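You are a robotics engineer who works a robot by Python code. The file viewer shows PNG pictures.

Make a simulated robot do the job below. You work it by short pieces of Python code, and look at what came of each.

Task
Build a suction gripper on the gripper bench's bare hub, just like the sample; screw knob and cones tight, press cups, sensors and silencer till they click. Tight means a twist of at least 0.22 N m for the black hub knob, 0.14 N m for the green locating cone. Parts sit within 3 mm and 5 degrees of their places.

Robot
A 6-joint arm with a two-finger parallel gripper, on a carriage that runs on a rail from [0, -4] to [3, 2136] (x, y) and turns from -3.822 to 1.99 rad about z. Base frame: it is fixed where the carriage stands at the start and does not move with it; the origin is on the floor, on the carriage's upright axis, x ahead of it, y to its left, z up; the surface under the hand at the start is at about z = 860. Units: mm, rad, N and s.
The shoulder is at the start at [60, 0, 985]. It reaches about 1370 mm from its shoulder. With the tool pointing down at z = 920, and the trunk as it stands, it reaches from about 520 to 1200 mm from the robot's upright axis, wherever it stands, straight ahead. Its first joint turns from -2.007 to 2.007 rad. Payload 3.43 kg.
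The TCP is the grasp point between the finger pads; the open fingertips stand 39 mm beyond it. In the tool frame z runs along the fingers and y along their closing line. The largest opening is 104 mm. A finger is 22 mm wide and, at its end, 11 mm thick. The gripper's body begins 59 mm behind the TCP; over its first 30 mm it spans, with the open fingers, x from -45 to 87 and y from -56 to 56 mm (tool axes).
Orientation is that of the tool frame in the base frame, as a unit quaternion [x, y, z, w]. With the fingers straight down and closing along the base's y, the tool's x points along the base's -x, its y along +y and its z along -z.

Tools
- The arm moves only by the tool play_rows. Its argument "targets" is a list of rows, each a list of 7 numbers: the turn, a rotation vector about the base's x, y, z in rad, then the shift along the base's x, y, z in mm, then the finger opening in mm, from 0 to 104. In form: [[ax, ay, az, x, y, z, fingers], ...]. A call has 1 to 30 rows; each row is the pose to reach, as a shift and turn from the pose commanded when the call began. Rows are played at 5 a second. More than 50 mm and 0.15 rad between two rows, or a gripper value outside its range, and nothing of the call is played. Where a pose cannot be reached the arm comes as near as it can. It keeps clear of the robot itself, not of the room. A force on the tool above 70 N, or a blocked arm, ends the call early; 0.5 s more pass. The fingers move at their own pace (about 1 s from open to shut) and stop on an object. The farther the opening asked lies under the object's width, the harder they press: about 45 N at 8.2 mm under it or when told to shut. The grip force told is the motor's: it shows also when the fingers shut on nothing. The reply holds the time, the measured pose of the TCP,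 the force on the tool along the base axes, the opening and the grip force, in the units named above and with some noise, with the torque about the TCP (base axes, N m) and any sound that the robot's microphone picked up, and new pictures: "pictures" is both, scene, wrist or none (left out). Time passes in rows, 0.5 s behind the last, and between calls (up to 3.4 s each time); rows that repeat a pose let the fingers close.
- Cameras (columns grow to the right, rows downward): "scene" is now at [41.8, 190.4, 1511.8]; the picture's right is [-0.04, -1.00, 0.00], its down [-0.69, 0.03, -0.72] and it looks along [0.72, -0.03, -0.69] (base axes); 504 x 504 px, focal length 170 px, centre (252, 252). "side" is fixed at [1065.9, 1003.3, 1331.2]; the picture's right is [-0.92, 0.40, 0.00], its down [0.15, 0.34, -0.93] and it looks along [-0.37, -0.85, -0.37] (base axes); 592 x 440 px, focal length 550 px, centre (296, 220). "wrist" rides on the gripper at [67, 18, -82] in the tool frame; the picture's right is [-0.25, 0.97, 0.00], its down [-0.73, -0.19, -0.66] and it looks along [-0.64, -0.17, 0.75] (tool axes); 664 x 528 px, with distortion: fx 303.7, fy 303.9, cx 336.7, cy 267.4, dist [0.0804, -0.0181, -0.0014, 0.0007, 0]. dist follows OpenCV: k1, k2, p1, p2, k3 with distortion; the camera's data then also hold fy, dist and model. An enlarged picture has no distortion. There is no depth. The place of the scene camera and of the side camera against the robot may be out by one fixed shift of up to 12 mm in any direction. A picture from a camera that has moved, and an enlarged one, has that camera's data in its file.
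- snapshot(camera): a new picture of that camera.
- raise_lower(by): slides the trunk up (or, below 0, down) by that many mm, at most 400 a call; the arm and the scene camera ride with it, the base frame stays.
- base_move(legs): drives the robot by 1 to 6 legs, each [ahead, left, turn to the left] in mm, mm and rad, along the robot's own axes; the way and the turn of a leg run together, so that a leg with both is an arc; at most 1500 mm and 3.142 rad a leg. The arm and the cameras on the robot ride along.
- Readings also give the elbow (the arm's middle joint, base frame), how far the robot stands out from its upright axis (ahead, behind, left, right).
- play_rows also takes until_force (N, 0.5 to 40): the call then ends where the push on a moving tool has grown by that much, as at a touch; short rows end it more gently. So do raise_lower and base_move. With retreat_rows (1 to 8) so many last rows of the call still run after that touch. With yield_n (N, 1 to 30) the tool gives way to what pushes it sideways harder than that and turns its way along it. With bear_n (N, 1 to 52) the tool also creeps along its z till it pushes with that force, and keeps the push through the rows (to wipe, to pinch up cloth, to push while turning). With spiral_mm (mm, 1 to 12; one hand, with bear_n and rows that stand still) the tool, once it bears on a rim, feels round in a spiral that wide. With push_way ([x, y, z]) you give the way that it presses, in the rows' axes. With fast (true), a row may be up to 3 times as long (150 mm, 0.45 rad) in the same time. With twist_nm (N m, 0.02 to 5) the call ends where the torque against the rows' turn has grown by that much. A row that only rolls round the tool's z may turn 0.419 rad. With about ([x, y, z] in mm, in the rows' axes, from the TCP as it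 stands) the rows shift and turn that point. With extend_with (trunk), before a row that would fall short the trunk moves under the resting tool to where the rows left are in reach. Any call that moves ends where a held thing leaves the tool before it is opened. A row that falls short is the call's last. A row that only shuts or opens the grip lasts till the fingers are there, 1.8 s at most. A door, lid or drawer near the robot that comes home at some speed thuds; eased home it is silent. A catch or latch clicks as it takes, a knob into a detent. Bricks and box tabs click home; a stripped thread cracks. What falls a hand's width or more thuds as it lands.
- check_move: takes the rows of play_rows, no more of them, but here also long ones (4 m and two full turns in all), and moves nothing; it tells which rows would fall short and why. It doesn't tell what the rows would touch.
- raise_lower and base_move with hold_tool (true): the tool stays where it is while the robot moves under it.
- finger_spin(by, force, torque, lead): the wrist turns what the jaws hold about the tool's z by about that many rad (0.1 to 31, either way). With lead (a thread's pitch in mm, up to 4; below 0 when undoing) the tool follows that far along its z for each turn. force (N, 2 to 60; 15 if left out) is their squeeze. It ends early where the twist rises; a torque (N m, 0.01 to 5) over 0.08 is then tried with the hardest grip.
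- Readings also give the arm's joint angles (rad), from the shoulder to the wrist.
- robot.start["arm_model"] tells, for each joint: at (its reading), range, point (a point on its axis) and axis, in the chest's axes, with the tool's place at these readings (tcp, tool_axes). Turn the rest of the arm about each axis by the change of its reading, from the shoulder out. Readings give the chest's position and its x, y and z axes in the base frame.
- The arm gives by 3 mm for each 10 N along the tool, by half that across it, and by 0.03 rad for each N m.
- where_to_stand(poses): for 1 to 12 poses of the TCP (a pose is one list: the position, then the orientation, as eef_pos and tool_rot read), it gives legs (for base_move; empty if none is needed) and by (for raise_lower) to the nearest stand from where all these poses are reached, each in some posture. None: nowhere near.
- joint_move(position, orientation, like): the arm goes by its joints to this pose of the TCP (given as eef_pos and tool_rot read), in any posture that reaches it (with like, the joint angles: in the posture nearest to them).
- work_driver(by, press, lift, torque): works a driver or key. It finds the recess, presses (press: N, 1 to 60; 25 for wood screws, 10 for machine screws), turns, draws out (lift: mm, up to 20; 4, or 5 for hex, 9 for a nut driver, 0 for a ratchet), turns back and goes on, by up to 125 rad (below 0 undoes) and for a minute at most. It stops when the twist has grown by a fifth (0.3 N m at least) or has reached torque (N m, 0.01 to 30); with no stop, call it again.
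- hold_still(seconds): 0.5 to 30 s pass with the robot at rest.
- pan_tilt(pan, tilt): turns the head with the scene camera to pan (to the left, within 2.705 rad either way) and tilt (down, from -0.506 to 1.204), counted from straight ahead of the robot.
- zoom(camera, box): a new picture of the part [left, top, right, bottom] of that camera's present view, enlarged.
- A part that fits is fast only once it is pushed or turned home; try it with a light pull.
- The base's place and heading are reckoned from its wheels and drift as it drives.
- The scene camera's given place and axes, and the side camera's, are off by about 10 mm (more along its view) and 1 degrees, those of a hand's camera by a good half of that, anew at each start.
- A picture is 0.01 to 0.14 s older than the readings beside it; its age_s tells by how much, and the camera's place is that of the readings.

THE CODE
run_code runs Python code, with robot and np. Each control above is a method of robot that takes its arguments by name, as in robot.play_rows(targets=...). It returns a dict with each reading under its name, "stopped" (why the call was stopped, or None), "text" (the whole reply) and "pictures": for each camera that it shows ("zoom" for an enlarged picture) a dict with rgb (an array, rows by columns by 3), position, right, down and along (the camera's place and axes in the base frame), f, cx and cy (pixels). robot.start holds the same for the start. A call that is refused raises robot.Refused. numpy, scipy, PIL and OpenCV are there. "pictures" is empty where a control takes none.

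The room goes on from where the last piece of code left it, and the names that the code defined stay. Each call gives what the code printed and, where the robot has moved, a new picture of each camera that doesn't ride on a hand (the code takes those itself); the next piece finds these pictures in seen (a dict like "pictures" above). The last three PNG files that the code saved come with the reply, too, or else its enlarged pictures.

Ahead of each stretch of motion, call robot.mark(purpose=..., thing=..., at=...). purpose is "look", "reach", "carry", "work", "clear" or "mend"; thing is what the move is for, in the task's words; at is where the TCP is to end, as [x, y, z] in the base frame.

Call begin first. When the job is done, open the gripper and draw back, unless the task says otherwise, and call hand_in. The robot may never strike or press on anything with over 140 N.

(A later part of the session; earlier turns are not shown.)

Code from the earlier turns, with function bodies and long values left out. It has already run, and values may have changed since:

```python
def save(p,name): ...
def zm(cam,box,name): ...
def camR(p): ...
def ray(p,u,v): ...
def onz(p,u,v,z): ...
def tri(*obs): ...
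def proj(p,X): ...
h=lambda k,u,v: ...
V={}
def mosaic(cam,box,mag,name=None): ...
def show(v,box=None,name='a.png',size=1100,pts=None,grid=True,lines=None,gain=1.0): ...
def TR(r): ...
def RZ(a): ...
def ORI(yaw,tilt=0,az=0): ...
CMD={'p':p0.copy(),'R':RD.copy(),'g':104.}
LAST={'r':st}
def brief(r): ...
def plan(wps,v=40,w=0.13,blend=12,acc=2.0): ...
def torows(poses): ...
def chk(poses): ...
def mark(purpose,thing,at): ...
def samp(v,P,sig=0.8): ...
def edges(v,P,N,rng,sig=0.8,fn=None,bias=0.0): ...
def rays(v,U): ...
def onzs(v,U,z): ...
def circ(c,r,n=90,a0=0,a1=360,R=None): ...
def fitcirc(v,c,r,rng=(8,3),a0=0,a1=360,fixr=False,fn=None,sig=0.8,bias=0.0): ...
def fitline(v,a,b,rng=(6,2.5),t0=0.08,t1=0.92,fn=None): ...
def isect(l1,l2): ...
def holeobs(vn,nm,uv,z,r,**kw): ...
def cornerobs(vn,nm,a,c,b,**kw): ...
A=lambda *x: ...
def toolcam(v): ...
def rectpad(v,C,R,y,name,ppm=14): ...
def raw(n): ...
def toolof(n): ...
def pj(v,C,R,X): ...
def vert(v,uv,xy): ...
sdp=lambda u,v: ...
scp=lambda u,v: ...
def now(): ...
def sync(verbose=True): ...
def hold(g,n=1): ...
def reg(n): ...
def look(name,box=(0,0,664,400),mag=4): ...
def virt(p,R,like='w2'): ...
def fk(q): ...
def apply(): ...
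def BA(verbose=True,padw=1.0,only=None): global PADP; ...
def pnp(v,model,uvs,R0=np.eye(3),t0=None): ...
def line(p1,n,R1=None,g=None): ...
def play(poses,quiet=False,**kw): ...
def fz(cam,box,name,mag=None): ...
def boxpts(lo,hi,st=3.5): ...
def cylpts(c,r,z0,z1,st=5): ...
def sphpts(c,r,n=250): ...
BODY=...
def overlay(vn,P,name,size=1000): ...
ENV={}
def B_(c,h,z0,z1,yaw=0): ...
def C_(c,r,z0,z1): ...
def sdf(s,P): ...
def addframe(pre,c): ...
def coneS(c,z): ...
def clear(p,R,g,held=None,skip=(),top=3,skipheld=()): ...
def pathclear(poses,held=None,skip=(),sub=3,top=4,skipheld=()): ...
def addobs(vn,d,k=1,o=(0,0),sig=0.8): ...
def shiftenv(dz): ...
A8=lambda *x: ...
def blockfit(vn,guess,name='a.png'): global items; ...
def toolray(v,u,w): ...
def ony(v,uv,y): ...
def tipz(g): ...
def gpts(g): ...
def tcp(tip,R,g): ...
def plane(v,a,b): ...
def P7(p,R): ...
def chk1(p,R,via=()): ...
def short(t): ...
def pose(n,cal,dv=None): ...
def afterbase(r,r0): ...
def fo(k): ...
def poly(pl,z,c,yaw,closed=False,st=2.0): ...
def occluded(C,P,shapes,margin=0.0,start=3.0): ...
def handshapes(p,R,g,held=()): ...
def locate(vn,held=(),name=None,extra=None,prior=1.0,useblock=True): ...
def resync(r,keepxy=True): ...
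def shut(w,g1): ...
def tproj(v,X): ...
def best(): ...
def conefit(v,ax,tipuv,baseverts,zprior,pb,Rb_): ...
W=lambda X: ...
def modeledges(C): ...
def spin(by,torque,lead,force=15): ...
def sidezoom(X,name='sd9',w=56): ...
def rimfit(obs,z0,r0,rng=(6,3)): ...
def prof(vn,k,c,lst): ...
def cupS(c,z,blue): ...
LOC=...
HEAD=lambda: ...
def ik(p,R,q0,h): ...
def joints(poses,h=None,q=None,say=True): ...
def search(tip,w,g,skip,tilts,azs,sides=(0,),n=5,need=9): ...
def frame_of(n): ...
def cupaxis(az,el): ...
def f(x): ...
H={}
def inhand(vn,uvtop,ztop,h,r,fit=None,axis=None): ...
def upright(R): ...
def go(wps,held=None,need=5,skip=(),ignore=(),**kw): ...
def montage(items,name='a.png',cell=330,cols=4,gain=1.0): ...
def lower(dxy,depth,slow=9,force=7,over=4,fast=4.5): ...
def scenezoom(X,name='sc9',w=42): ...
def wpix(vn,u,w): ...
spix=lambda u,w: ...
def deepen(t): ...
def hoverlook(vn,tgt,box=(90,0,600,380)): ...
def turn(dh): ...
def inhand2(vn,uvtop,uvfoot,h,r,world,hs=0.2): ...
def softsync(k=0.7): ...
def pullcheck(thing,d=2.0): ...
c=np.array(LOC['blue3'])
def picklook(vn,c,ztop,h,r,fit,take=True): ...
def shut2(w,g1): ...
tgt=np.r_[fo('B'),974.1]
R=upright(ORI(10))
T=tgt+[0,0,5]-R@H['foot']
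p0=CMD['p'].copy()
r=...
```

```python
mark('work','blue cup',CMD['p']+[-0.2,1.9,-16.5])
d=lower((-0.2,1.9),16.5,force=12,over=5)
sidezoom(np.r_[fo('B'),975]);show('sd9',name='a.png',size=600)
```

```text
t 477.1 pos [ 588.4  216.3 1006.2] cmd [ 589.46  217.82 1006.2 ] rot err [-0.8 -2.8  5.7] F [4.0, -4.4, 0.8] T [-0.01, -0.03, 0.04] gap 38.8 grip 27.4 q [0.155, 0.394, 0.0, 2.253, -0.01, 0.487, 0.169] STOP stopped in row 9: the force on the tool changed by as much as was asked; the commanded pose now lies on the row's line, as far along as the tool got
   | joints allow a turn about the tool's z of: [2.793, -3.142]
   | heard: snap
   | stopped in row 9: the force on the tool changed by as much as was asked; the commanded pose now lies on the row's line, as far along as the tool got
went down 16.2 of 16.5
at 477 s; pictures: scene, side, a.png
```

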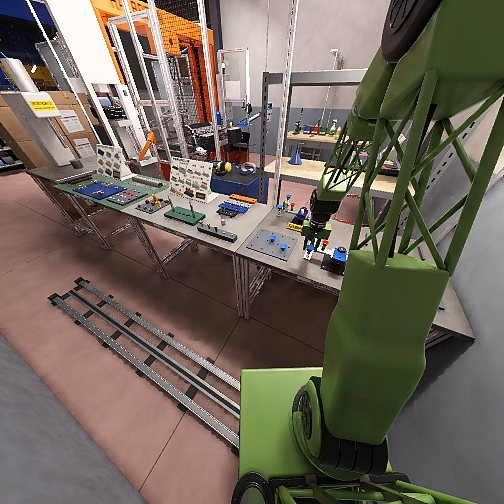

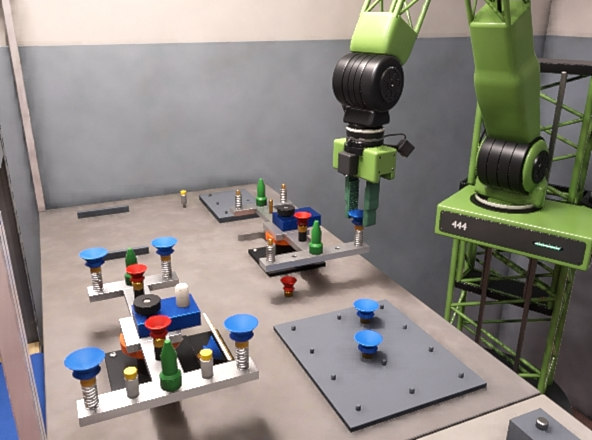

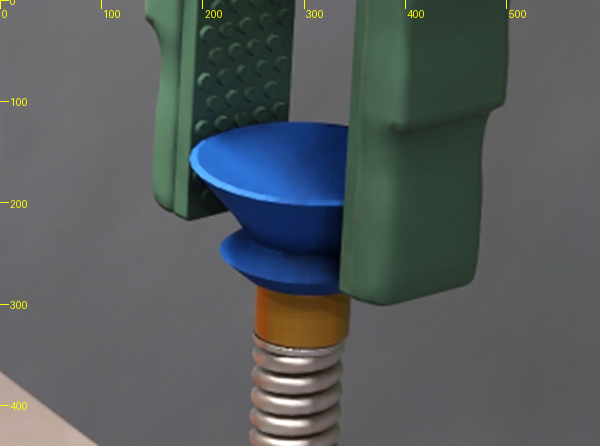

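```python
r=pullcheck('blue cup')
ENV['cupB']=cupS(fo('B'),964,True)
for k in ['sign','blue4','spacer2','S_base','S_block','S_frame','frame','base','tray','tray2','rails','S_stud']:print(k,ENV[k])
```

```text
t 477.7 pos [ 588.3  216.3 1006.2] cmd [ 589.46  217.82 1008.2 ] rot err [-0.7 -4.8  5.7] F [5.9, -4.0, -5.2] T [0.05, -0.08, 0.01] gap 38.8 grip 27.4 q [0.155, 0.394, 0.0, 2.253, -0.01, 0.485, 0.169]  
   | mean force: [6.01, -3.07, -5.13]
   | joints allow a turn about the tool's z of: [2.793, -3.142]
sign [('b', array([892.  , 340.5 , 888.15]), array([ 4.  , 65.  ,  8.15]), array([[1., 0., 0.],
       [0., 1., 0.],
       [0., 0., 1.]])), ('b', array([886. , 340.5, 871.1]), array([ 4.5, 65. , 10.9]), array([[1., 0., 0.],
       [0., 1., 0.],
       [0., 0., 1.]])), ('b', array([901. , 340.5, 862.1]), array([24. , 65. ,  1.9]), array([[1., 0., 0.],
       [0., 1., 0.],
       [0., 0., 1.]]))]
blue4 [('b', array([910., 358., 883.]), array([16., 20., 19.]), array([[1., 0., 0.],
       [0., 1., 0.],
       [0., 0., 1.]]))]
spacer2 [('c', array([947.7, 292.5, 878.3]), 7.8, 10.0)]
S_base [('b', array([984.8 , 340.3 , 864.35]), array([60.  , 60.  ,  4.15]), array([[1., 0., 0.],
       [0., 1., 0.],
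       [0., 0., 1.]])), ('c', array([984.8, 340.3, 886.1]), 20, 25.899999999999977), ('c', array([984.8 , 340.3 , 916.25]), 37.5, 6.25)]
S_block [('b', array([961.8 , 340.3 , 944.75]), array([41.  , 27.  , 10.75]), array([[1., 0., 0.],
       [0., 1., 0.],
       [0., 0., 1.]])), ('c', array([984.8, 340.3, 964. ]), 18, 9.0), ('c', array([937.8, 340.3, 970. ]), 9.3, 15.0)]
S_frame [('b', array([984.8 , 340.3 , 928.25]), array([35.  , 35.  ,  5.75]), array([[1., 0., 0.],
       [0., 1., 0.],
       [0., 0., 1.]])), ('b', array([984.8 , 340.3 , 928.25]), array([ 18.  , 135.  ,   5.75]), array([[1., 0., 0.],
       [0., 1., 0.],
       [0., 0., 1.]])), ('b', array([984.8 , 474.8 , 928.25]), array([100.  ,  15.  ,   5.75]), array([[1., 0., 0.],
       [0., 1., 0.],
       [0., 0., 1.]])), ('b', array([984.8 , 205.8 , 928.25]), array([67.  , 15.  ,  5.75]), array([[1., 0., 0.],
       [0., 1., 0.],
       [0., 0., 1.]]))]
frame [('b', array([676.1,  81.4, 927.8]), array([34.8, 34.8,  5.8]), array([[1., 0., 0.],
       [0., 1., 0.],
       [0., 0., 1.]])), ('b', array([676.1,  81.4, 927.8]), array([ 17.9, 135. ,   5.8]), array([[1., 0., 0.],
       [0., 1., 0.],
       [0., 0., 1.]])), ('b', array([676.33, 215.9 , 927.8 ]), array([99.6, 15. ,  5.8]), array([[1., 0., 0.],
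       [0., 1., 0.],
       [0., 0., 1.]])), ('b', array([675.87, -53.1 , 927.8 ]), array([66.3, 15. ,  5.8]), array([[1., 0., 0.],
       [0., 1., 0.],
       [0., 0., 1.]]))]
base [('b', array([676.1 ,  81.4 , 864.35]), array([60.  , 60.  ,  4.15]), array([[1., 0., 0.],
       [0., 1., 0.],
       [0., 0., 1.]])), ('c', array([676.1,  81.4, 886.1]), 20, 25.899999999999977), ('c', array([676.1,  81.4, 916. ]), 37.5, 6.0)]
tray [('b', array([690. , 430. , 864.1]), array([104. , 124. ,   3.9]), array([[1., 0., 0.],
       [0., 1., 0.],
       [0., 0., 1.]])), ('c', array([770., 335., 872.]), 3.5, 4.0), ('c', array([770. , 398.5, 872. ]), 3.5, 4.0), ('c', array([770., 462., 872.]), 3.5, 4.0), ('c', array([770. , 525.5, 872. ]), 3.5, 4.0), ('c', array([690., 335., 872.]), 3.5, 4.0), ('c', array([690. , 398.5, 872. ]), 3.5, 4.0), ('c', array([690., 462., 872.]), 3.5, 4.0), ('c', array([690. , 525.5, 872. ]), 3.5, 4.0), ('c', array([610., 335., 872.]), 3.5, 4.0), ('c', array([610. , 398.5, 872. ]), 3.5, 4.0), ('c', array([610., 462., 872.]), 3.5, 4.0), ('c', array([610. , 525.5, 872. ]), 3.5, 4.0)]
tray2 [('b', array([ 675.  , -259.5 ,  866.85]), array([64.  , 94.  ,  6.65]), array([[1., 0., 0.],
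       [0., 1., 0.],
       [0., 0., 1.]])), ('b', array([ 719. , -259. ,  870.6]), array([ 5. , 75. , 10.4]), array([[1., 0., 0.],
       [0., 1., 0.],
       [0., 0., 1.]]))]
rails [('b', array([980. , -63. , 868.1]), array([62. ,  5. ,  7.9]), array([[1., 0., 0.],
       [0., 1., 0.],
       [0., 0., 1.]])), ('b', array([ 980. , -332. ,  868.1]), array([62. ,  5. ,  7.9]), array([[1., 0., 0.],
       [0., 1., 0.],
       [0., 0., 1.]]))]
S_stud [('c', array([984.8, 340.3, 953.5]), 5, 19.5), ('c', array([984.8, 322.3, 940.5]), 3, 6.5)]
at 478 s; pictures: scene, side
```

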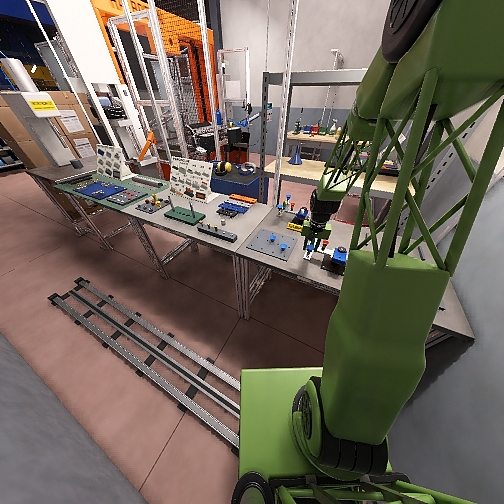

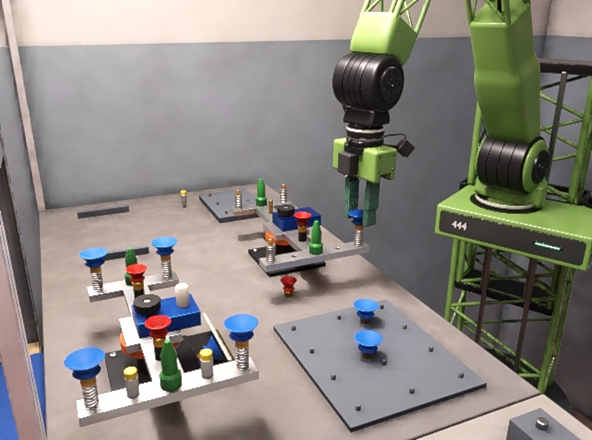

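```python
for withA in (False,True):
    if withA: ENV['cupA']=cupS(fo('A'),964,True)
    print('withA',withA);print('red1')
    for dz in (14,20):
        search(np.array(LOC['red1'])+[0,-6,dz],30,42,('red1',),[45,50,55,60],range(-120,-59,10),n=3)
    print('spacer2')
    search(np.array(LOC['spacer2'])+[2,0,10],15,26,('spacer2',),[35,40,45,50],range(-20,60,5),n=4)
ENV.pop('cupA');print({k:(v.min(0),v.max(0)) for k,v in BODY.items()})
```

```text
withA False
red1
   [(4.5, 45, -90, 0, 'fing', 'table'), (3.0, 45, -80, 0, 'fing', 'frame'), (3.0, 45, -100, 0, 'fing', 'frame')]
   [(4.0, 50, -80, 0, 'fing', 'table'), (4.0, 50, -90, 0, 'fing', 'table'), (3.2, 50, -110, 0, 'fing', 'frame')]
   [(1.5, 55, -120, 0, 'cam', 'table'), (-3.6, 55, -110, 0, 'cam', 'tray'), (-3.8, 55, -70, 0, 'cam', 'tray')]
   [(-10.4, 60, -60, 0, 'cam', 'table'), (-10.4, 60, -70, 0, 'cam', 'table'), (-10.4, 60, -80, 0, 'cam', 'table')]
   [(3.9, 45, -90, 0, 'fing', 'frame'), (-0.4, 45, -80, 0, 'fing', 'frame'), (-0.4, 45, -100, 0, 'fing', 'frame')]
   [(7.6, 50, -90, 0, 'fing', 'frame'), (3.1, 50, -80, 0, 'fing', 'frame'), (3.1, 50, -100, 0, 'fing', 'frame')]
   [(0.2, 55, -120, 0, 'fing', 'frame'), (-0.1, 55, -110, 0, 'cam', 'tray'), (-0.3, 55, -70, 0, 'cam', 'tray')]
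   [(-4.4, 60, -70, 0, 'cam', 'table'), (-4.4, 60, -80, 0, 'cam', 'table'), (-4.4, 60, -90, 0, 'cam', 'table')]
spacer2
   [(1.7, 35, 15, 0, 'fing', 'S_base'), (0.9, 35, 10, 0, 'fing', 'S_block'), (-0.3, 35, 20, 0, 'body', 'S_cupD'), (-0.3, 35, 5, 0, 'fing', 'S_block')]
   [(1.0, 40, 20, 0, 'fing', 'S_base'), (1.0, 40, 15, 0, 'fing', 'S_base'), (1.0, 40, 10, 0, 'fing', 'S_base'), (1.0, 40, 5, 0, 'fing', 'S_base')]
   [(0.5, 45, 20, 0, 'fing', 'S_base'), (0.5, 45, 15, 0, 'fing', 'S_base'), (0.5, 45, 10, 0, 'fing', 'S_base'), (0.5, 45, 5, 0, 'fing', 'S_base')]
   [(-0.0, 50, 20, 0, 'fing', 'S_base'), (-0.0, 50, 15, 0, 'fing', 'S_base'), (-0.0, 50, 10, 0, 'fing', 'S_base'), (-0.0, 50, 5, 0, 'fing', 'S_base')]
withA True
red1
   [(4.5, 45, -90, 0, 'fing', 'table'), (3.0, 45, -80, 0, 'fing', 'frame'), (3.0, 45, -100, 0, 'fing', 'frame')]
   [(4.0, 50, -80, 0, 'fing', 'table'), (4.0, 50, -90, 0, 'fing', 'table'), (3.2, 50, -110, 0, 'fing', 'frame')]
   [(1.5, 55, -120, 0, 'cam', 'table'), (-3.6, 55, -110, 0, 'cam', 'tray'), (-3.8, 55, -70, 0, 'cam', 'tray')]
   [(-10.4, 60, -60, 0, 'cam', 'table'), (-10.4, 60, -70, 0, 'cam', 'table'), (-10.4, 60, -80, 0, 'cam', 'table')]
   [(3.9, 45, -90, 0, 'fing', 'frame'), (-0.4, 45, -80, 0, 'fing', 'frame'), (-0.4, 45, -100, 0, 'fing', 'frame')]
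   [(7.6, 50, -90, 0, 'fing', 'frame'), (3.1, 50, -80, 0, 'fing', 'frame'), (3.1, 50, -100, 0, 'fing', 'frame')]
   [(0.2, 55, -120, 0, 'fing', 'frame'), (-0.1, 55, -110, 0, 'cam', 'tray'), (-0.3, 55, -70, 0, 'cam', 'tray')]
   [(-4.4, 60, -70, 0, 'cam', 'table'), (-4.4, 60, -80, 0, 'cam', 'table'), (-4.4, 60, -90, 0, 'cam', 'table')]
spacer2
   [(1.7, 35, 15, 0, 'fing', 'S_base'), (0.9, 35, 10, 0, 'fing', 'S_block'), (-0.3, 35, 20, 0, 'body', 'S_cupD'), (-0.3, 35, 5, 0, 'fing', 'S_block')]
   [(1.0, 40, 20, 0, 'fing', 'S_base'), (1.0, 40, 15, 0, 'fing', 'S_base'), (1.0, 40, 10, 0, 'fing', 'S_base'), (1.0, 40, 5, 0, 'fing', 'S_base')]
   [(0.5, 45, 10, 0, 'fing', 'S_base'), (0.5, 45, 5, 0, 'fing', 'S_base'), (0.5, 45, 0, 0, 'fing', 'S_base'), (0.5, 45, -5, 0, 'fing', 'S_base')]
   [(-0.0, 50, 0, 0, 'fing', 'S_base'), (-0.0, 50, -5, 0, 'fing', 'S_base'), (-0.0, 50, -10, 0, 'fing', 'S_base'), (-0.0, 50, -15, 0, 'fing', 'S_base')]
{'body': (array([ -24.,  -56., -115.]), array([ 24.,  56., -59.])), 'box': (array([ -45.,  -22., -110.]), array([-24.,  22., -66.])), 'cam': (array([  25.  ,    2.08, -130.  ]), array([ 91.94,  37.92, -73.07])), 'wrist': (array([ -59.93,  -59.88, -274.85]), array([  59.9 ,   59.68, -115.  ]))}
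at 478 s; pictures: none, as the robot has not moved
```

```python
c=np.array(LOC['blue2']);R=ORI(20);T=tcp(c+[0,0,17],R,40);print(T)
mark('clear','blue cup',CMD['p']+[0,0,30]);play(hold(54))
p0=CMD['p'].copy()
mark('reach','blue cup',T)
r=go([(p0+[0,0,36],None,56,25),(p0+[35,80,38],ORI(14),56),(np.r_[T[:2]+[-15,-30],985],R,56),(T+[0,0,40],R,56),(T,R,56,18)],ignore=('blue2',))
if r: picklook('w37',c,898,30,20,20)
```

```text
[701.4 436.7 911.2]
t 478.9 pos [ 588.4  216.1 1006.2] cmd [ 589.46  217.82 1008.2 ] rot err [-0.7 -4.8  5.7] F [-0.3, 0.1, -0.4] T [-0.02, 0.02, 0.02] gap 54.3 grip 0.1 q [0.157, 0.394, 0.0, 2.253, -0.009, 0.487, 0.168]  
   | mean force: [0.19, -0.08, -0.16]
   | joints allow a turn about the tool's z of: [2.793, -3.142]
[(4.7, 'fing', 'cupB', 1), (5.8, 'fing', 'tray', 11), (8.0, 'fing', 'blue2', 10), (21.6, 'fing', 'table', 11), (22.1, 'fing', 'stemB', 0), (24.1, 'fing', 'sprB', 0), (42.2, 'fing', 'blue1', 11)]
J1 -0.066..0.157 J4max 2.25 J5 -0.01..0.00 J6 0.49..0.65 J7 0.17..0.21 | step J5 0.01 J7 0.01 | end [-0.07  0.69  0.    1.87  0.    0.58  0.21]
NOT moved [(4.7, 'fing', 'cupB', 1)] every row is in reach
at 479 s; pictures: scene, side
```

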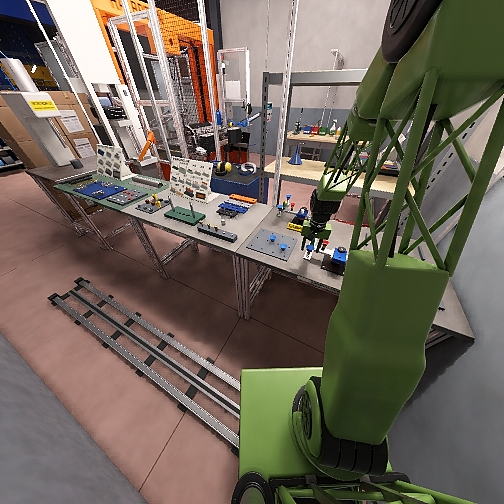

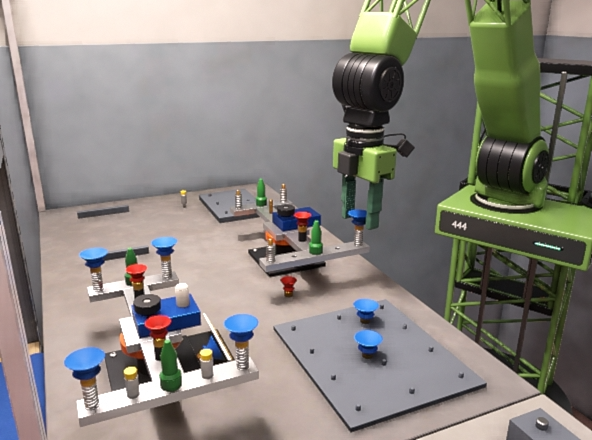

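```python
r=go([(p0+[0,-1,42],None,56,25),(p0+[35,80,40],ORI(14),56),(np.r_[T[:2]+[-15,-30],985],R,56),(T+[0,0,40],R,56),(T,R,56,18)],ignore=('blue2',),need=4)
if r: picklook('w37',c,898,30,20,20)
```

```text
[(5.0, 'fing', 'cupB', 0), (5.8, 'fing', 'tray', 12), (8.0, 'fing', 'blue2', 11), (21.6, 'fing', 'table', 12), (22.0, 'fing', 'stemB', 0), (23.9, 'fing', 'sprB', 0), (42.2, 'fing', 'blue1', 12)]
J1 -0.066..0.157 J4max 2.25 J5 -0.01..0.00 J6 0.49..0.65 J7 0.17..0.21 | step J5 0.01 J7 0.01 | end [-0.07  0.69  0.    1.87  0.    0.58  0.21]
t 481.8 pos [700.9 435.5 911.1] cmd [701.4 436.7 911.2] rot err [ 4.6 -3.2 -3.3] F [0.7, 0.6, 0.8] T [-0.02, -0.02, -0.01] gap 56.4 grip 0.0 q [-0.066, 0.693, 0.0, 1.876, 0.0, 0.569, 0.215]  
   | joints allow a turn about the tool's z of: [2.793, -3.142]
w37 tool [700.78 435.5  909.6 ] -cmd [-0.62 -1.2  -1.6 ] rot mrad [-0.57 -4.41 -0.29]
rim r 20.06 mad 1.75
top in tool [-0.93  0.63 12.64] foot [-0.84  0.62 42.64] axis [-0.  0. -1.]
at 482 s; pictures: scene, side, a.png
```

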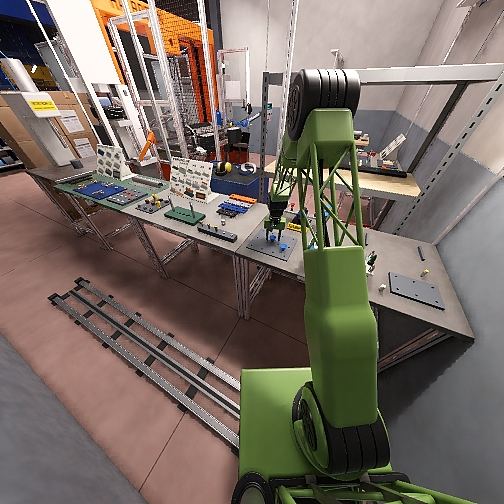

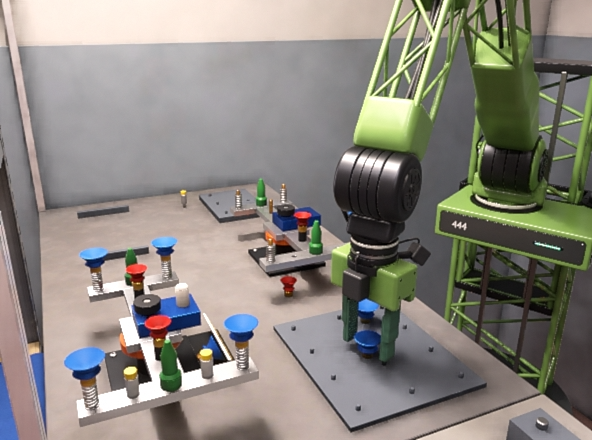

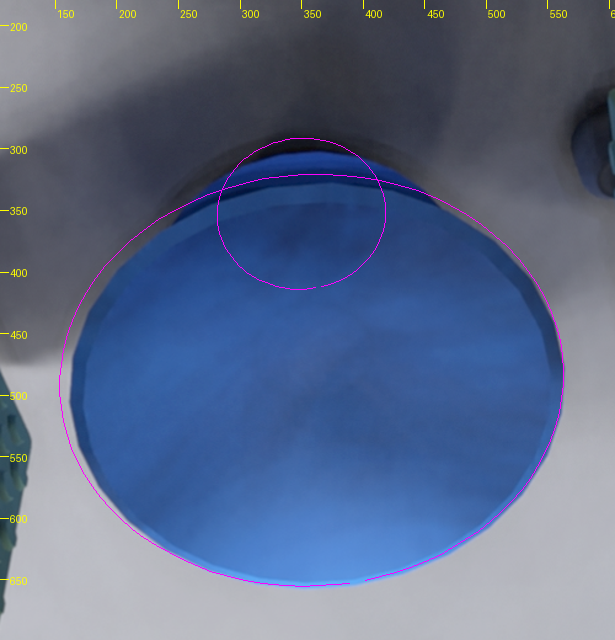

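```python
H['top'][1]=1.0
r=shut2(40,32)
picklook('w38',c,898,30,20,20)
```

```text
shift 1.0
t 483.6 pos [700.6 435.9 911.1] cmd [701.06 437.64 911.2 ] rot err [ 4.6 -3.2 -3.3] F [0.5, -0.2, 0.0] T [-0.03, 0.02, 0.0] gap 38.5 grip 25.0 q [-0.066, 0.693, 0.0, 1.876, 0.0, 0.569, 0.216]  
   | mean force: [0.02, -0.11, 0.04]
   | joints allow a turn about the tool's z of: [2.793, -3.142]
w38 tool [700.5  435.82 909.51] -cmd [-0.56 -1.82 -1.69] rot mrad [-0.43 -4.58 -0.18]
rim r 19.63 mad 0.69
top in tool [-1.67 -0.11 12.61] foot [-1.59 -0.13 42.61] axis [-0.  0. -1.]
at 484 s; pictures: scene, side, a.png
```

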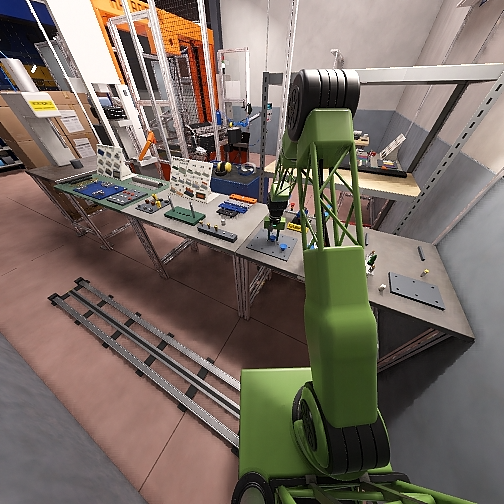

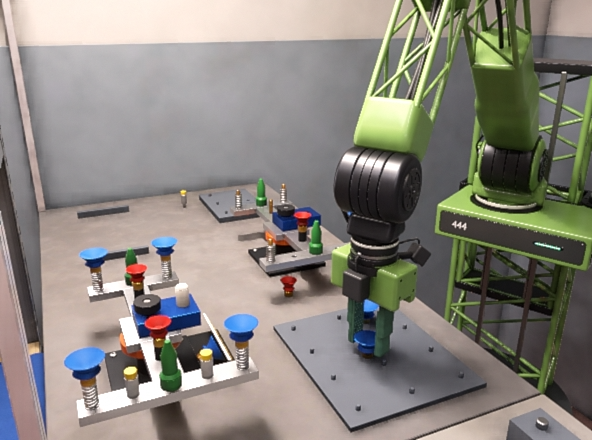

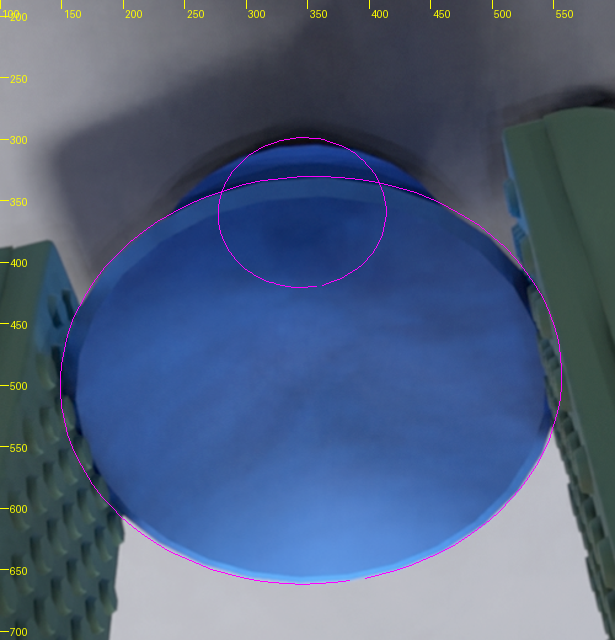

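```python
deepen(0.2);ENV.pop('blue2');H['carry']=H['pts']
tgt=np.r_[fo('C'),974.1];Rc=upright(ORI(5));T=tgt+[0,0,5]-Rc@H['foot'];p0=CMD['p'].copy()
mark('carry','blue cup',T)
r=go([(p0+[0,0,45],None,None,28),([690,350,1056],ORI(20),None)],held=H['pts'],need=4,ignore=('tray',))
if r:
    turn(-0.285)
    R=upright(ORI(5))
    r=go([(T+[6,45,32],R,None),(T+[0,0,16],R,None,20),(T,R,None,12)],held=H['pts'],need=4)
    if r: e=hoverlook('w39',tgt)
```

```text
[(2.2, 'held', 'tray', 0), (10.0, 'held', 'table', 0), (12.4, 'fing', 'tray', 0), (28.2, 'fing', 'table', 0), (48.3, 'fing', 'blue1', 1)]
J1 -0.067..0.028 J4max 1.90 J5 -0.00..0.00 J6 0.57..0.76 J7 0.12..0.22 | step J5 0.00 J7 0.03 | end [ 0.03  0.49  0.    1.9  -0.    0.76  0.12]
t 485.4 pos [ 690.9  348.1 1055.7] cmd [ 690.  350. 1056.] rot err [ 4.6 -3.2 -3.3] F [-0.3, -0.3, -0.5] T [0.01, -0.04, -0.01] gap 38.5 grip 24.9 q [0.03, 0.485, 0.0, 1.901, 0.002, 0.75, 0.119]  
   | joints allow a turn about the tool's z of: [2.793, -3.142]
sweep []
turned -0.29047001961104185 cmd [ 761.34  137.72 1056.  ] eef [761.3, 135.9, 1055.2]
None heading 0.205
[(16.7, 'held', 'stemC', 8), (19.3, 'held', 'sprC', 8), (23.7, 'held', 'coneR', 8), (25.9, 'fing', 'stemC', 8), (34.2, 'fing', 'sprC', 8), (35.8, 'fing', 'coneR', 8)]
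J1 0.031..0.303 J4max 2.02 J5 0.00..0.01 J6 0.64..0.75 J7 -0.19..0.11 | step J5 0.00 J7 0.07 | end [ 0.3   0.48  0.    2.02  0.    0.64 -0.19]
t 489.0 pos [ 727.3  -54.5 1020.9] cmd [ 726.03  -53.22 1021.87] rot err [ 1.6 -3.  -1.2] F [-0.2, 0.3, -1.1] T [-0.02, 0.0, -0.02] gap 38.5 grip 25.1 q [0.305, 0.476, 0.0, 2.025, 0.005, 0.632, -0.19]  
   | joints allow a turn about the tool's z of: [3.142, -2.793]
w39 tool [ 727.25  -54.49 1020.52] -cmd [ 1.21 -1.28 -1.35] rot mrad [ 2.33 -3.73 -0.58]
w39 located: n 115 good 95 dv [-0.77  0.12 -0.07 -0.08  0.2   0.63] +- [0.15 0.16 0.43] mad 0.37 true-cmd [ 0.44 -1.16 -1.42]
foot err [ 0.6  -1.06  3.59]
wrist px per mm x,y,z: u [1.5 9.6 0.3] v [ 8.5 -1.5  4.9]
side px per mm x,y,z: u [-7.1  2.4 -0.2] v [ 0.9  2.1 -7.1]
scene px per mm x,y,z: u [-1.  -7.5  2.2] v [-4.4 -0.8 -5.6]
at 489 s; pictures: scene, side, a.png
```

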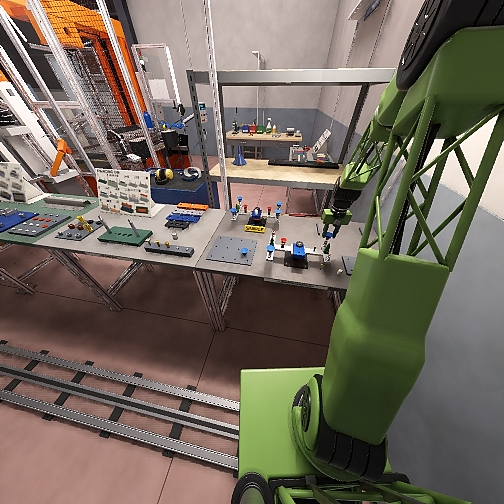

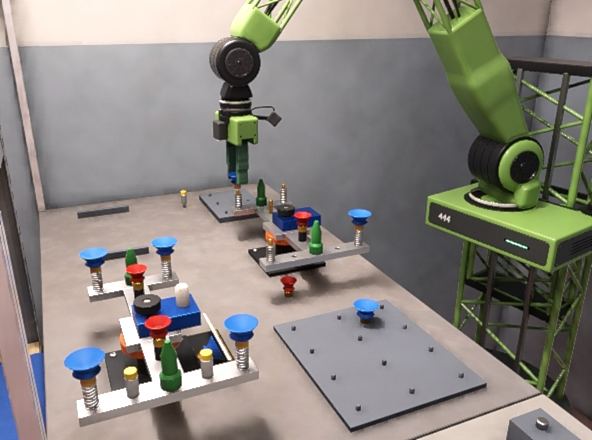

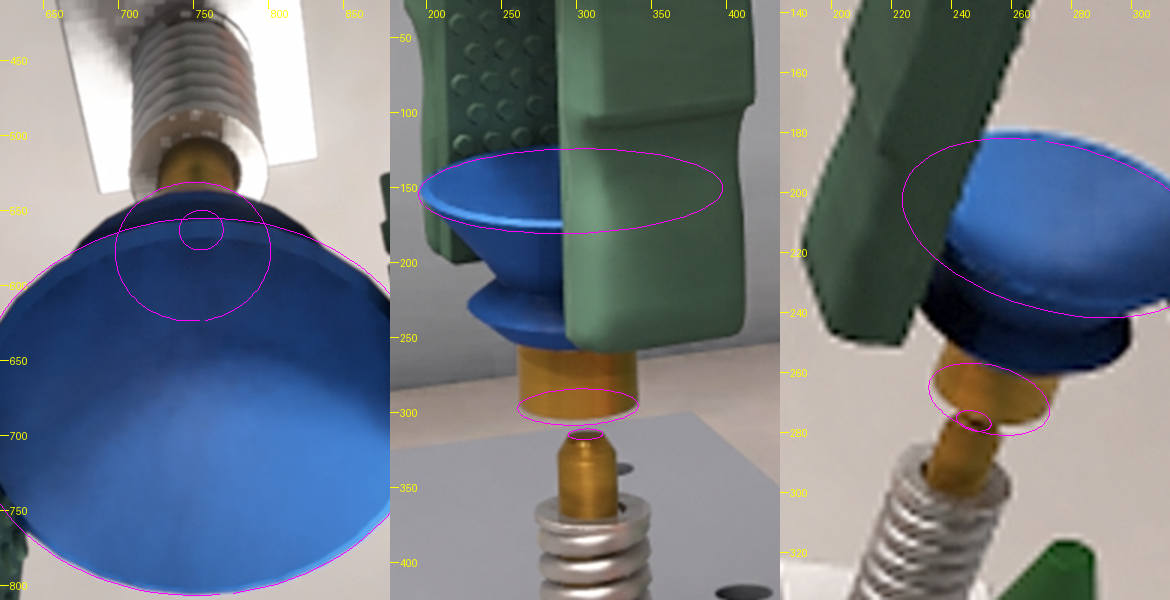

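```python
def presson(thing,dxy,depth,force=12,over=5):
    mark('work',thing,CMD['p']+[dxy[0],dxy[1],-depth])
    d=lower(dxy,depth,force=force,over=over)
    if 'heard: snap' in LAST['r']['text'] or 'click' in LAST['r']['text']: return pullcheck(thing)
    print('NO SNAP')
r=presson('blue cup',(-0.9,1.05),14.2)
sidezoom(np.r_[fo('C'),975]);show('sd9',name='a.png',size=600)
```

```text
t 491.6 pos [ 725.9  -52.7 1005.8] cmd [ 725.13  -52.17 1005.8 ] rot err [-6.2 -7.4  0.8] F [-0.3, 0.6, 0.8] T [-0.06, 0.0, -0.01] gap 38.0 grip 24.8 q [0.302, 0.492, 0.0, 2.04, -0.005, 0.6, -0.18] STOP stopped in row 9: the force on the tool changed by as much as was asked; the commanded pose now lies on the row's line, as far along as the tool got
   | joints allow a turn about the tool's z of: [3.142, -2.793]
   | heard: snap
   | stopped in row 9: the force on the tool changed by as much as was asked; the commanded pose now lies on the row's line, as far along as the tool got
went down 16.1 of 14.2
t 492.2 pos [ 725.8  -52.7 1005.8] cmd [ 725.13  -52.17 1007.8 ] rot err [-4.5 -1.3  0.8] F [4.6, 2.5, -5.5] T [-0.19, 0.0, 0.03] gap 38.0 grip 24.6 q [0.304, 0.492, 0.0, 2.04, -0.002, 0.604, -0.187]  
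   | mean force: [3.74, 2.12, -5.26]
   | joints allow a turn about the tool's z of: [3.142, -2.793]
at 492 s; pictures: scene, side, a.png
```

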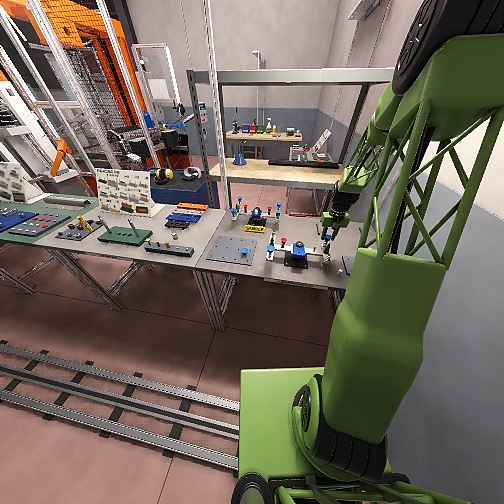

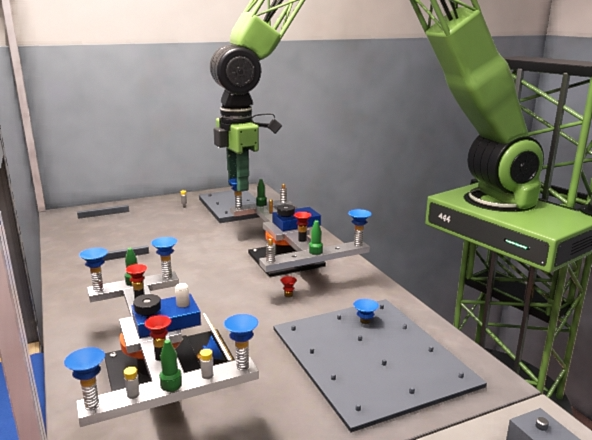

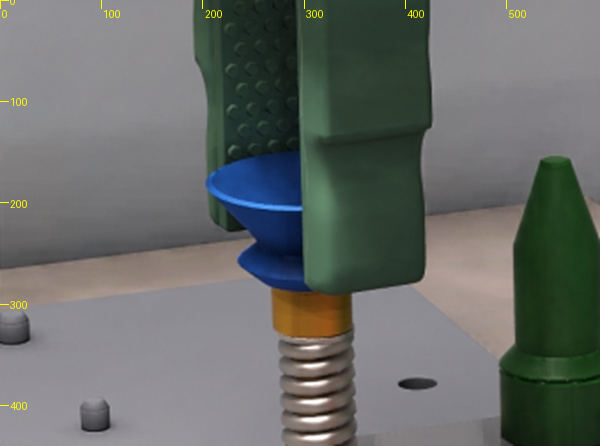

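```python
ENV['cupC']=cupS(fo('C'),964,True);H.pop('carry',None)
c=np.array(LOC['blue1']);R=ORI(15);T=tcp(c+[0,0,17],R,40);print(T)
mark('clear','blue cup',CMD['p']+[0,0,40]);play(hold(54))
p0=CMD['p'].copy()
mark('reach','blue cup',T)
r=go([(p0+[0,0,42],None,56,25),(np.r_[700,120,1052],ORI(10),56),(np.r_[668,290,1045],R,56),(np.r_[T[:2],985],R,56),(T+[0,0,40],R,56),(T,R,56,18)],ignore=('blue1',),need=4)
if r: picklook('w40',c,898,30,20,20)
```

```text
[656.8 355.5 911.2]
t 493.6 pos [ 725.8  -52.7 1005.8] cmd [ 725.13  -52.17 1007.8 ] rot err [-4.5 -1.3  0.8] F [0.6, -0.4, 0.6] T [0.02, 0.03, 0.0] gap 53.7 grip 0.1 q [0.304, 0.492, 0.0, 2.039, -0.002, 0.604, -0.185]  
   | mean force: [0.37, 0.32, 0.16]
   | joints allow a turn about the tool's z of: [3.142, -2.793]
[(5.8, 'fing', 'cupC', 0), (8.0, 'fing', 'blue1', 16), (13.6, 'fing', 'tray', 17), (21.6, 'fing', 'table', 17), (22.7, 'fing', 'stemC', 0), (24.2, 'fing', 'sprC', 0), (26.1, 'fing', 'coneL', 10)]
J1 -0.316..0.304 J4max 2.05 J5 -0.00..0.00 J6 0.46..0.69 J7 -0.19..0.26 | step J5 0.00 J7 0.04 | end [-0.32  0.63  0.    2.05  0.    0.46  0.26]
t 497.5 pos [657.  353.9 910.3] cmd [656.8 355.5 911.2] rot err [ 2.2 -1.7 -5.2] F [1.1, 0.4, -0.6] T [-0.02, -0.01, 0.0] gap 55.7 grip 0.0 q [-0.314, 0.627, 0.0, 2.053, 0.002, 0.461, 0.26]  
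   | joints allow a turn about the tool's z of: [2.618, -3.142]
w40 tool [657.72 352.95 911.14] -cmd [ 0.92 -2.55 -0.06] rot mrad [-0.64 -0.53 -1.84]
rim r 19.7 mad 0.39
top in tool [ 0.25  2.07 12.88] foot [ 0.28  2.06 42.88] axis [-0.  0. -1.]
at 498 s; pictures: scene, side, a.png
```

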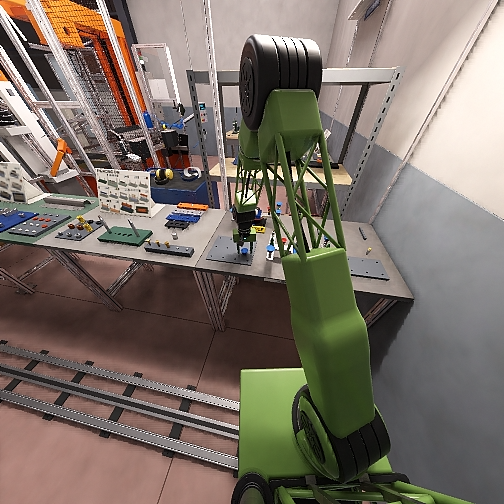

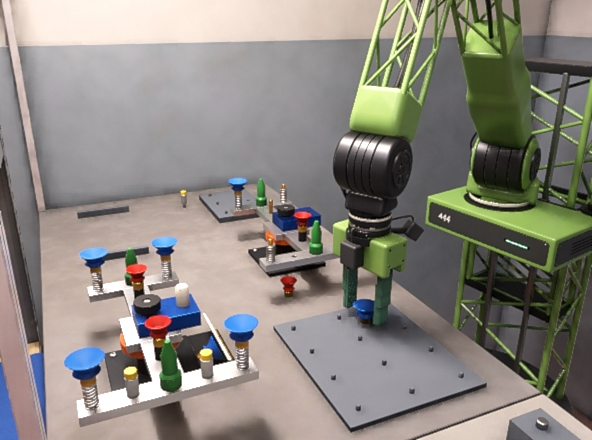

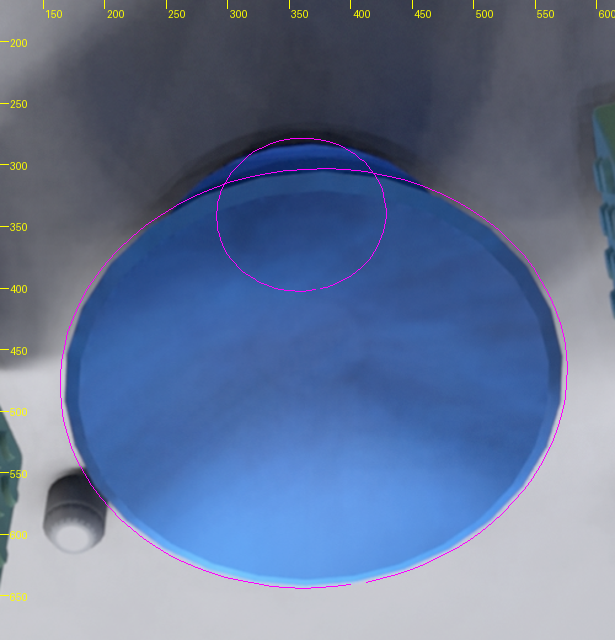

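```python
r=shut2(40,32)
picklook('w41',c,898,30,20,20);os_=__import__('os');os_.replace('a.png','b.png')
assert 37<r['finger_gap']<41 and abs(H['top'][1])<0.6
deepen(0.2);ENV.pop('blue1')
tgt=np.r_[fo('D'),974.1];R=upright(ORI(5));T=tgt+[0,0,5.5]-R@H['foot'];p0=CMD['p'].copy()
mark('carry','blue cup',T)
r=go([(p0+[0,0,50],None,None,28),([645,290,1054],ORI(13),None),(T+[3,45,33],R,None),(T+[0,0,16],R,None,20),(T,R,None,12)],held=H['pts'],need=4,ignore=('tray',))
if r: e=hoverlook('w42',tgt)
```

```text
shift 2.072118231543973
t 499.0 pos [656.8 355.7 910.9] cmd [656.26 357.5  911.2 ] rot err [ 2.2 -1.7 -3.2] F [0.2, -0.1, -0.7] T [-0.02, -0.02, 0.0] gap 39.4 grip 27.2 q [-0.318, 0.627, 0.0, 2.053, 0.002, 0.461, 0.264]  
   | mean force: [0.01, -0.17, 0.15]
   | joints allow a turn about the tool's z of: [2.618, -3.142]
w41 tool [655.62 355.23 910.73] -cmd [-0.65 -2.27 -0.47] rot mrad [-0.89 -0.45 -1.74]
rim r 19.72 mad 0.31
top in tool [-0.27 -0.1  12.94] foot [-0.25 -0.11 42.94] axis [-0.  0. -1.]
[(1.9, 'held', 'tray', 0), (9.7, 'held', 'table', 0), (16.9, 'held', 'stemD', 17), (17.7, 'fing', 'tray', 0), (19.5, 'held', 'cupB', 7), (19.7, 'held', 'sprD', 17), (23.1, 'held', 'coneL', 7)]
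J1 -0.319..0.320 J4max 2.24 J5 -0.00..0.00 J6 0.46..0.67 J7 -0.20..0.26 | step J5 0.00 J7 0.05 | end [ 0.32  0.37  0.    2.24  0.    0.53 -0.2 ]
t 502.9 pos [ 624.6  -53.9 1023.4] cmd [ 623.46  -52.92 1022.71] rot err [ 7.9 -4.9  4.8] F [0.3, -0.6, -0.4] T [-0.01, -0.02, 0.03] gap 39.4 grip 27.4 q [0.325, 0.375, 0.0, 2.236, 0.012, 0.525, -0.218]  
   | joints allow a turn about the tool's z of: [3.142, -2.793]
w42 tool [ 624.57  -55.89 1022.79] -cmd [ 1.11 -2.97  0.09] rot mrad [ 4.02 -5.71  2.29]
w42 located: n 140 good 126 dv [ 0.83  1.28 -0.28 -0.04  0.18  0.35] +- [0.25 0.26 0.38] mad 0.74 true-cmd [ 1.95 -1.69 -0.2 ]
foot err [ 2.19 -1.52  5.31]
wrist px per mm x,y,z: u [1.5 9.6 0.3] v [ 8.6 -1.5  4.9]
side px per mm x,y,z: u [-6.7  2.8 -0. ] v [ 0.8  2.  -6.9]
scene px per mm x,y,z: u [-1.2 -8.2  2.5] v [-5.3 -1.  -5.8]
at 503 s; pictures: scene, side, b.png, a.png
```

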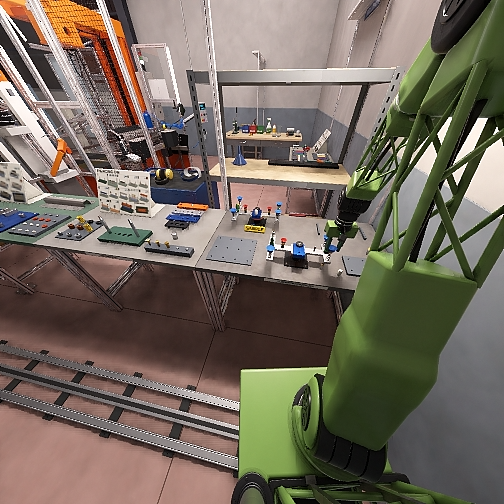

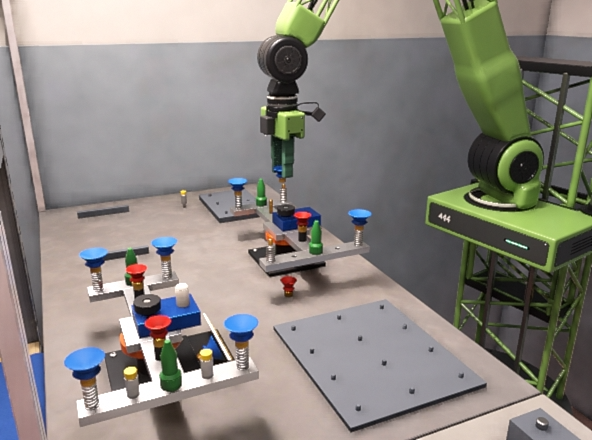

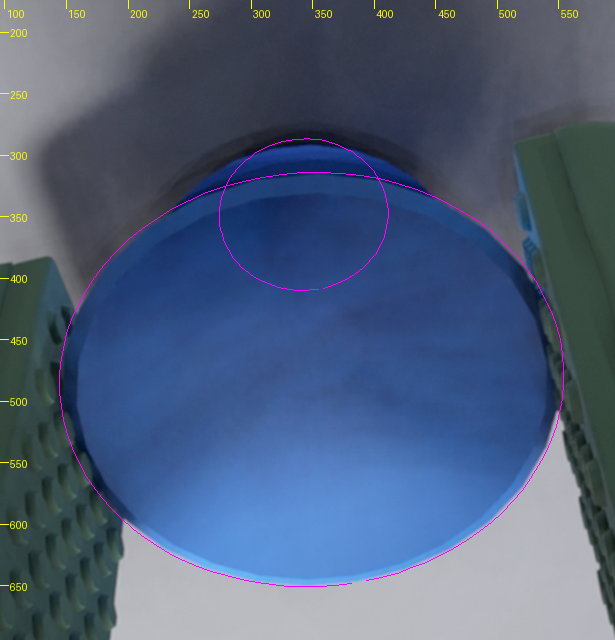

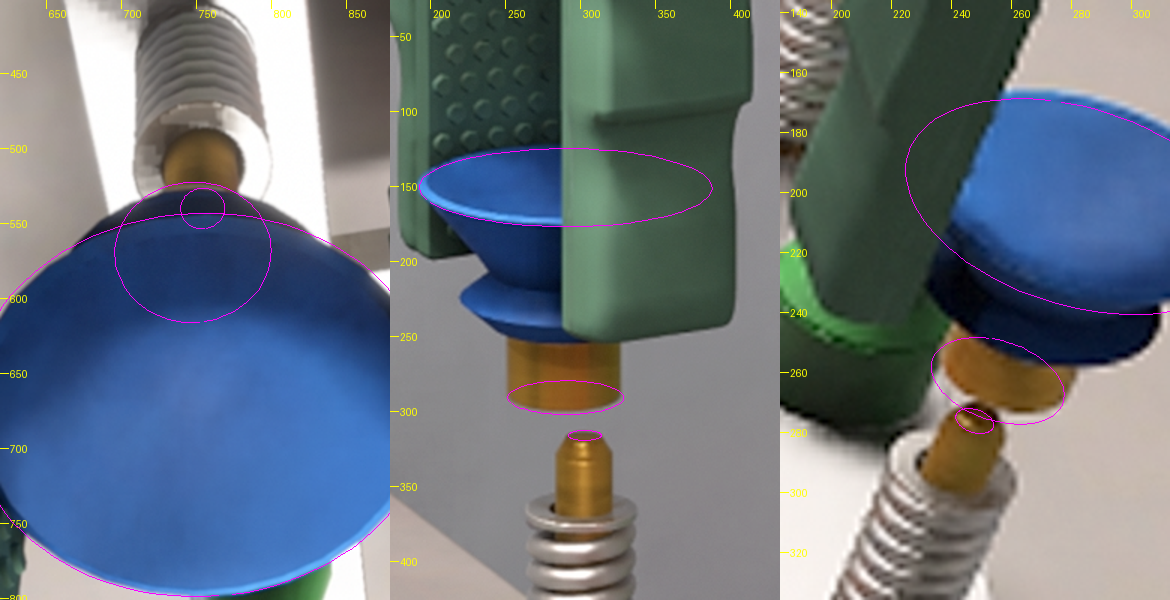

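```python
r=presson('blue cup',(-2.2,1.55),15.6)
sidezoom(np.r_[fo('D'),975]);show('sd9',name='a.png',size=600)
```

```text
t 505.2 pos [ 622.8  -52.6 1006.7] cmd [ 621.26  -51.37 1006.7 ] rot err [ 6.  -6.9  2.8] F [2.6, 1.3, 0.3] T [-0.03, -0.02, -0.06] gap 39.4 grip 26.7 q [0.323, 0.393, 0.0, 2.253, 0.01, 0.489, -0.215] STOP stopped in row 8: the force on the tool changed by as much as was asked; the commanded pose now lies on the row's line, as far along as the tool got
   | joints allow a turn about the tool's z of: [3.142, -2.793]
   | heard: snap
   | stopped in row 8: the force on the tool changed by as much as was asked; the commanded pose now lies on the row's line, as far along as the tool got
went down 16.0 of 15.6
t 506.0 pos [ 622.8  -52.6 1006.7] cmd [ 621.26  -51.37 1008.7 ] rot err [ 6.  -6.9  2.8] F [3.2, -0.5, -5.4] T [-0.03, -0.07, -0.01] gap 39.4 grip 27.1 q [0.323, 0.393, 0.0, 2.255, 0.01, 0.487, -0.215]  
   | mean force: [4.62, -1.19, -5.94]
   | joints allow a turn about the tool's z of: [3.142, -2.793]
at 506 s; pictures: scene, side, a.png
```

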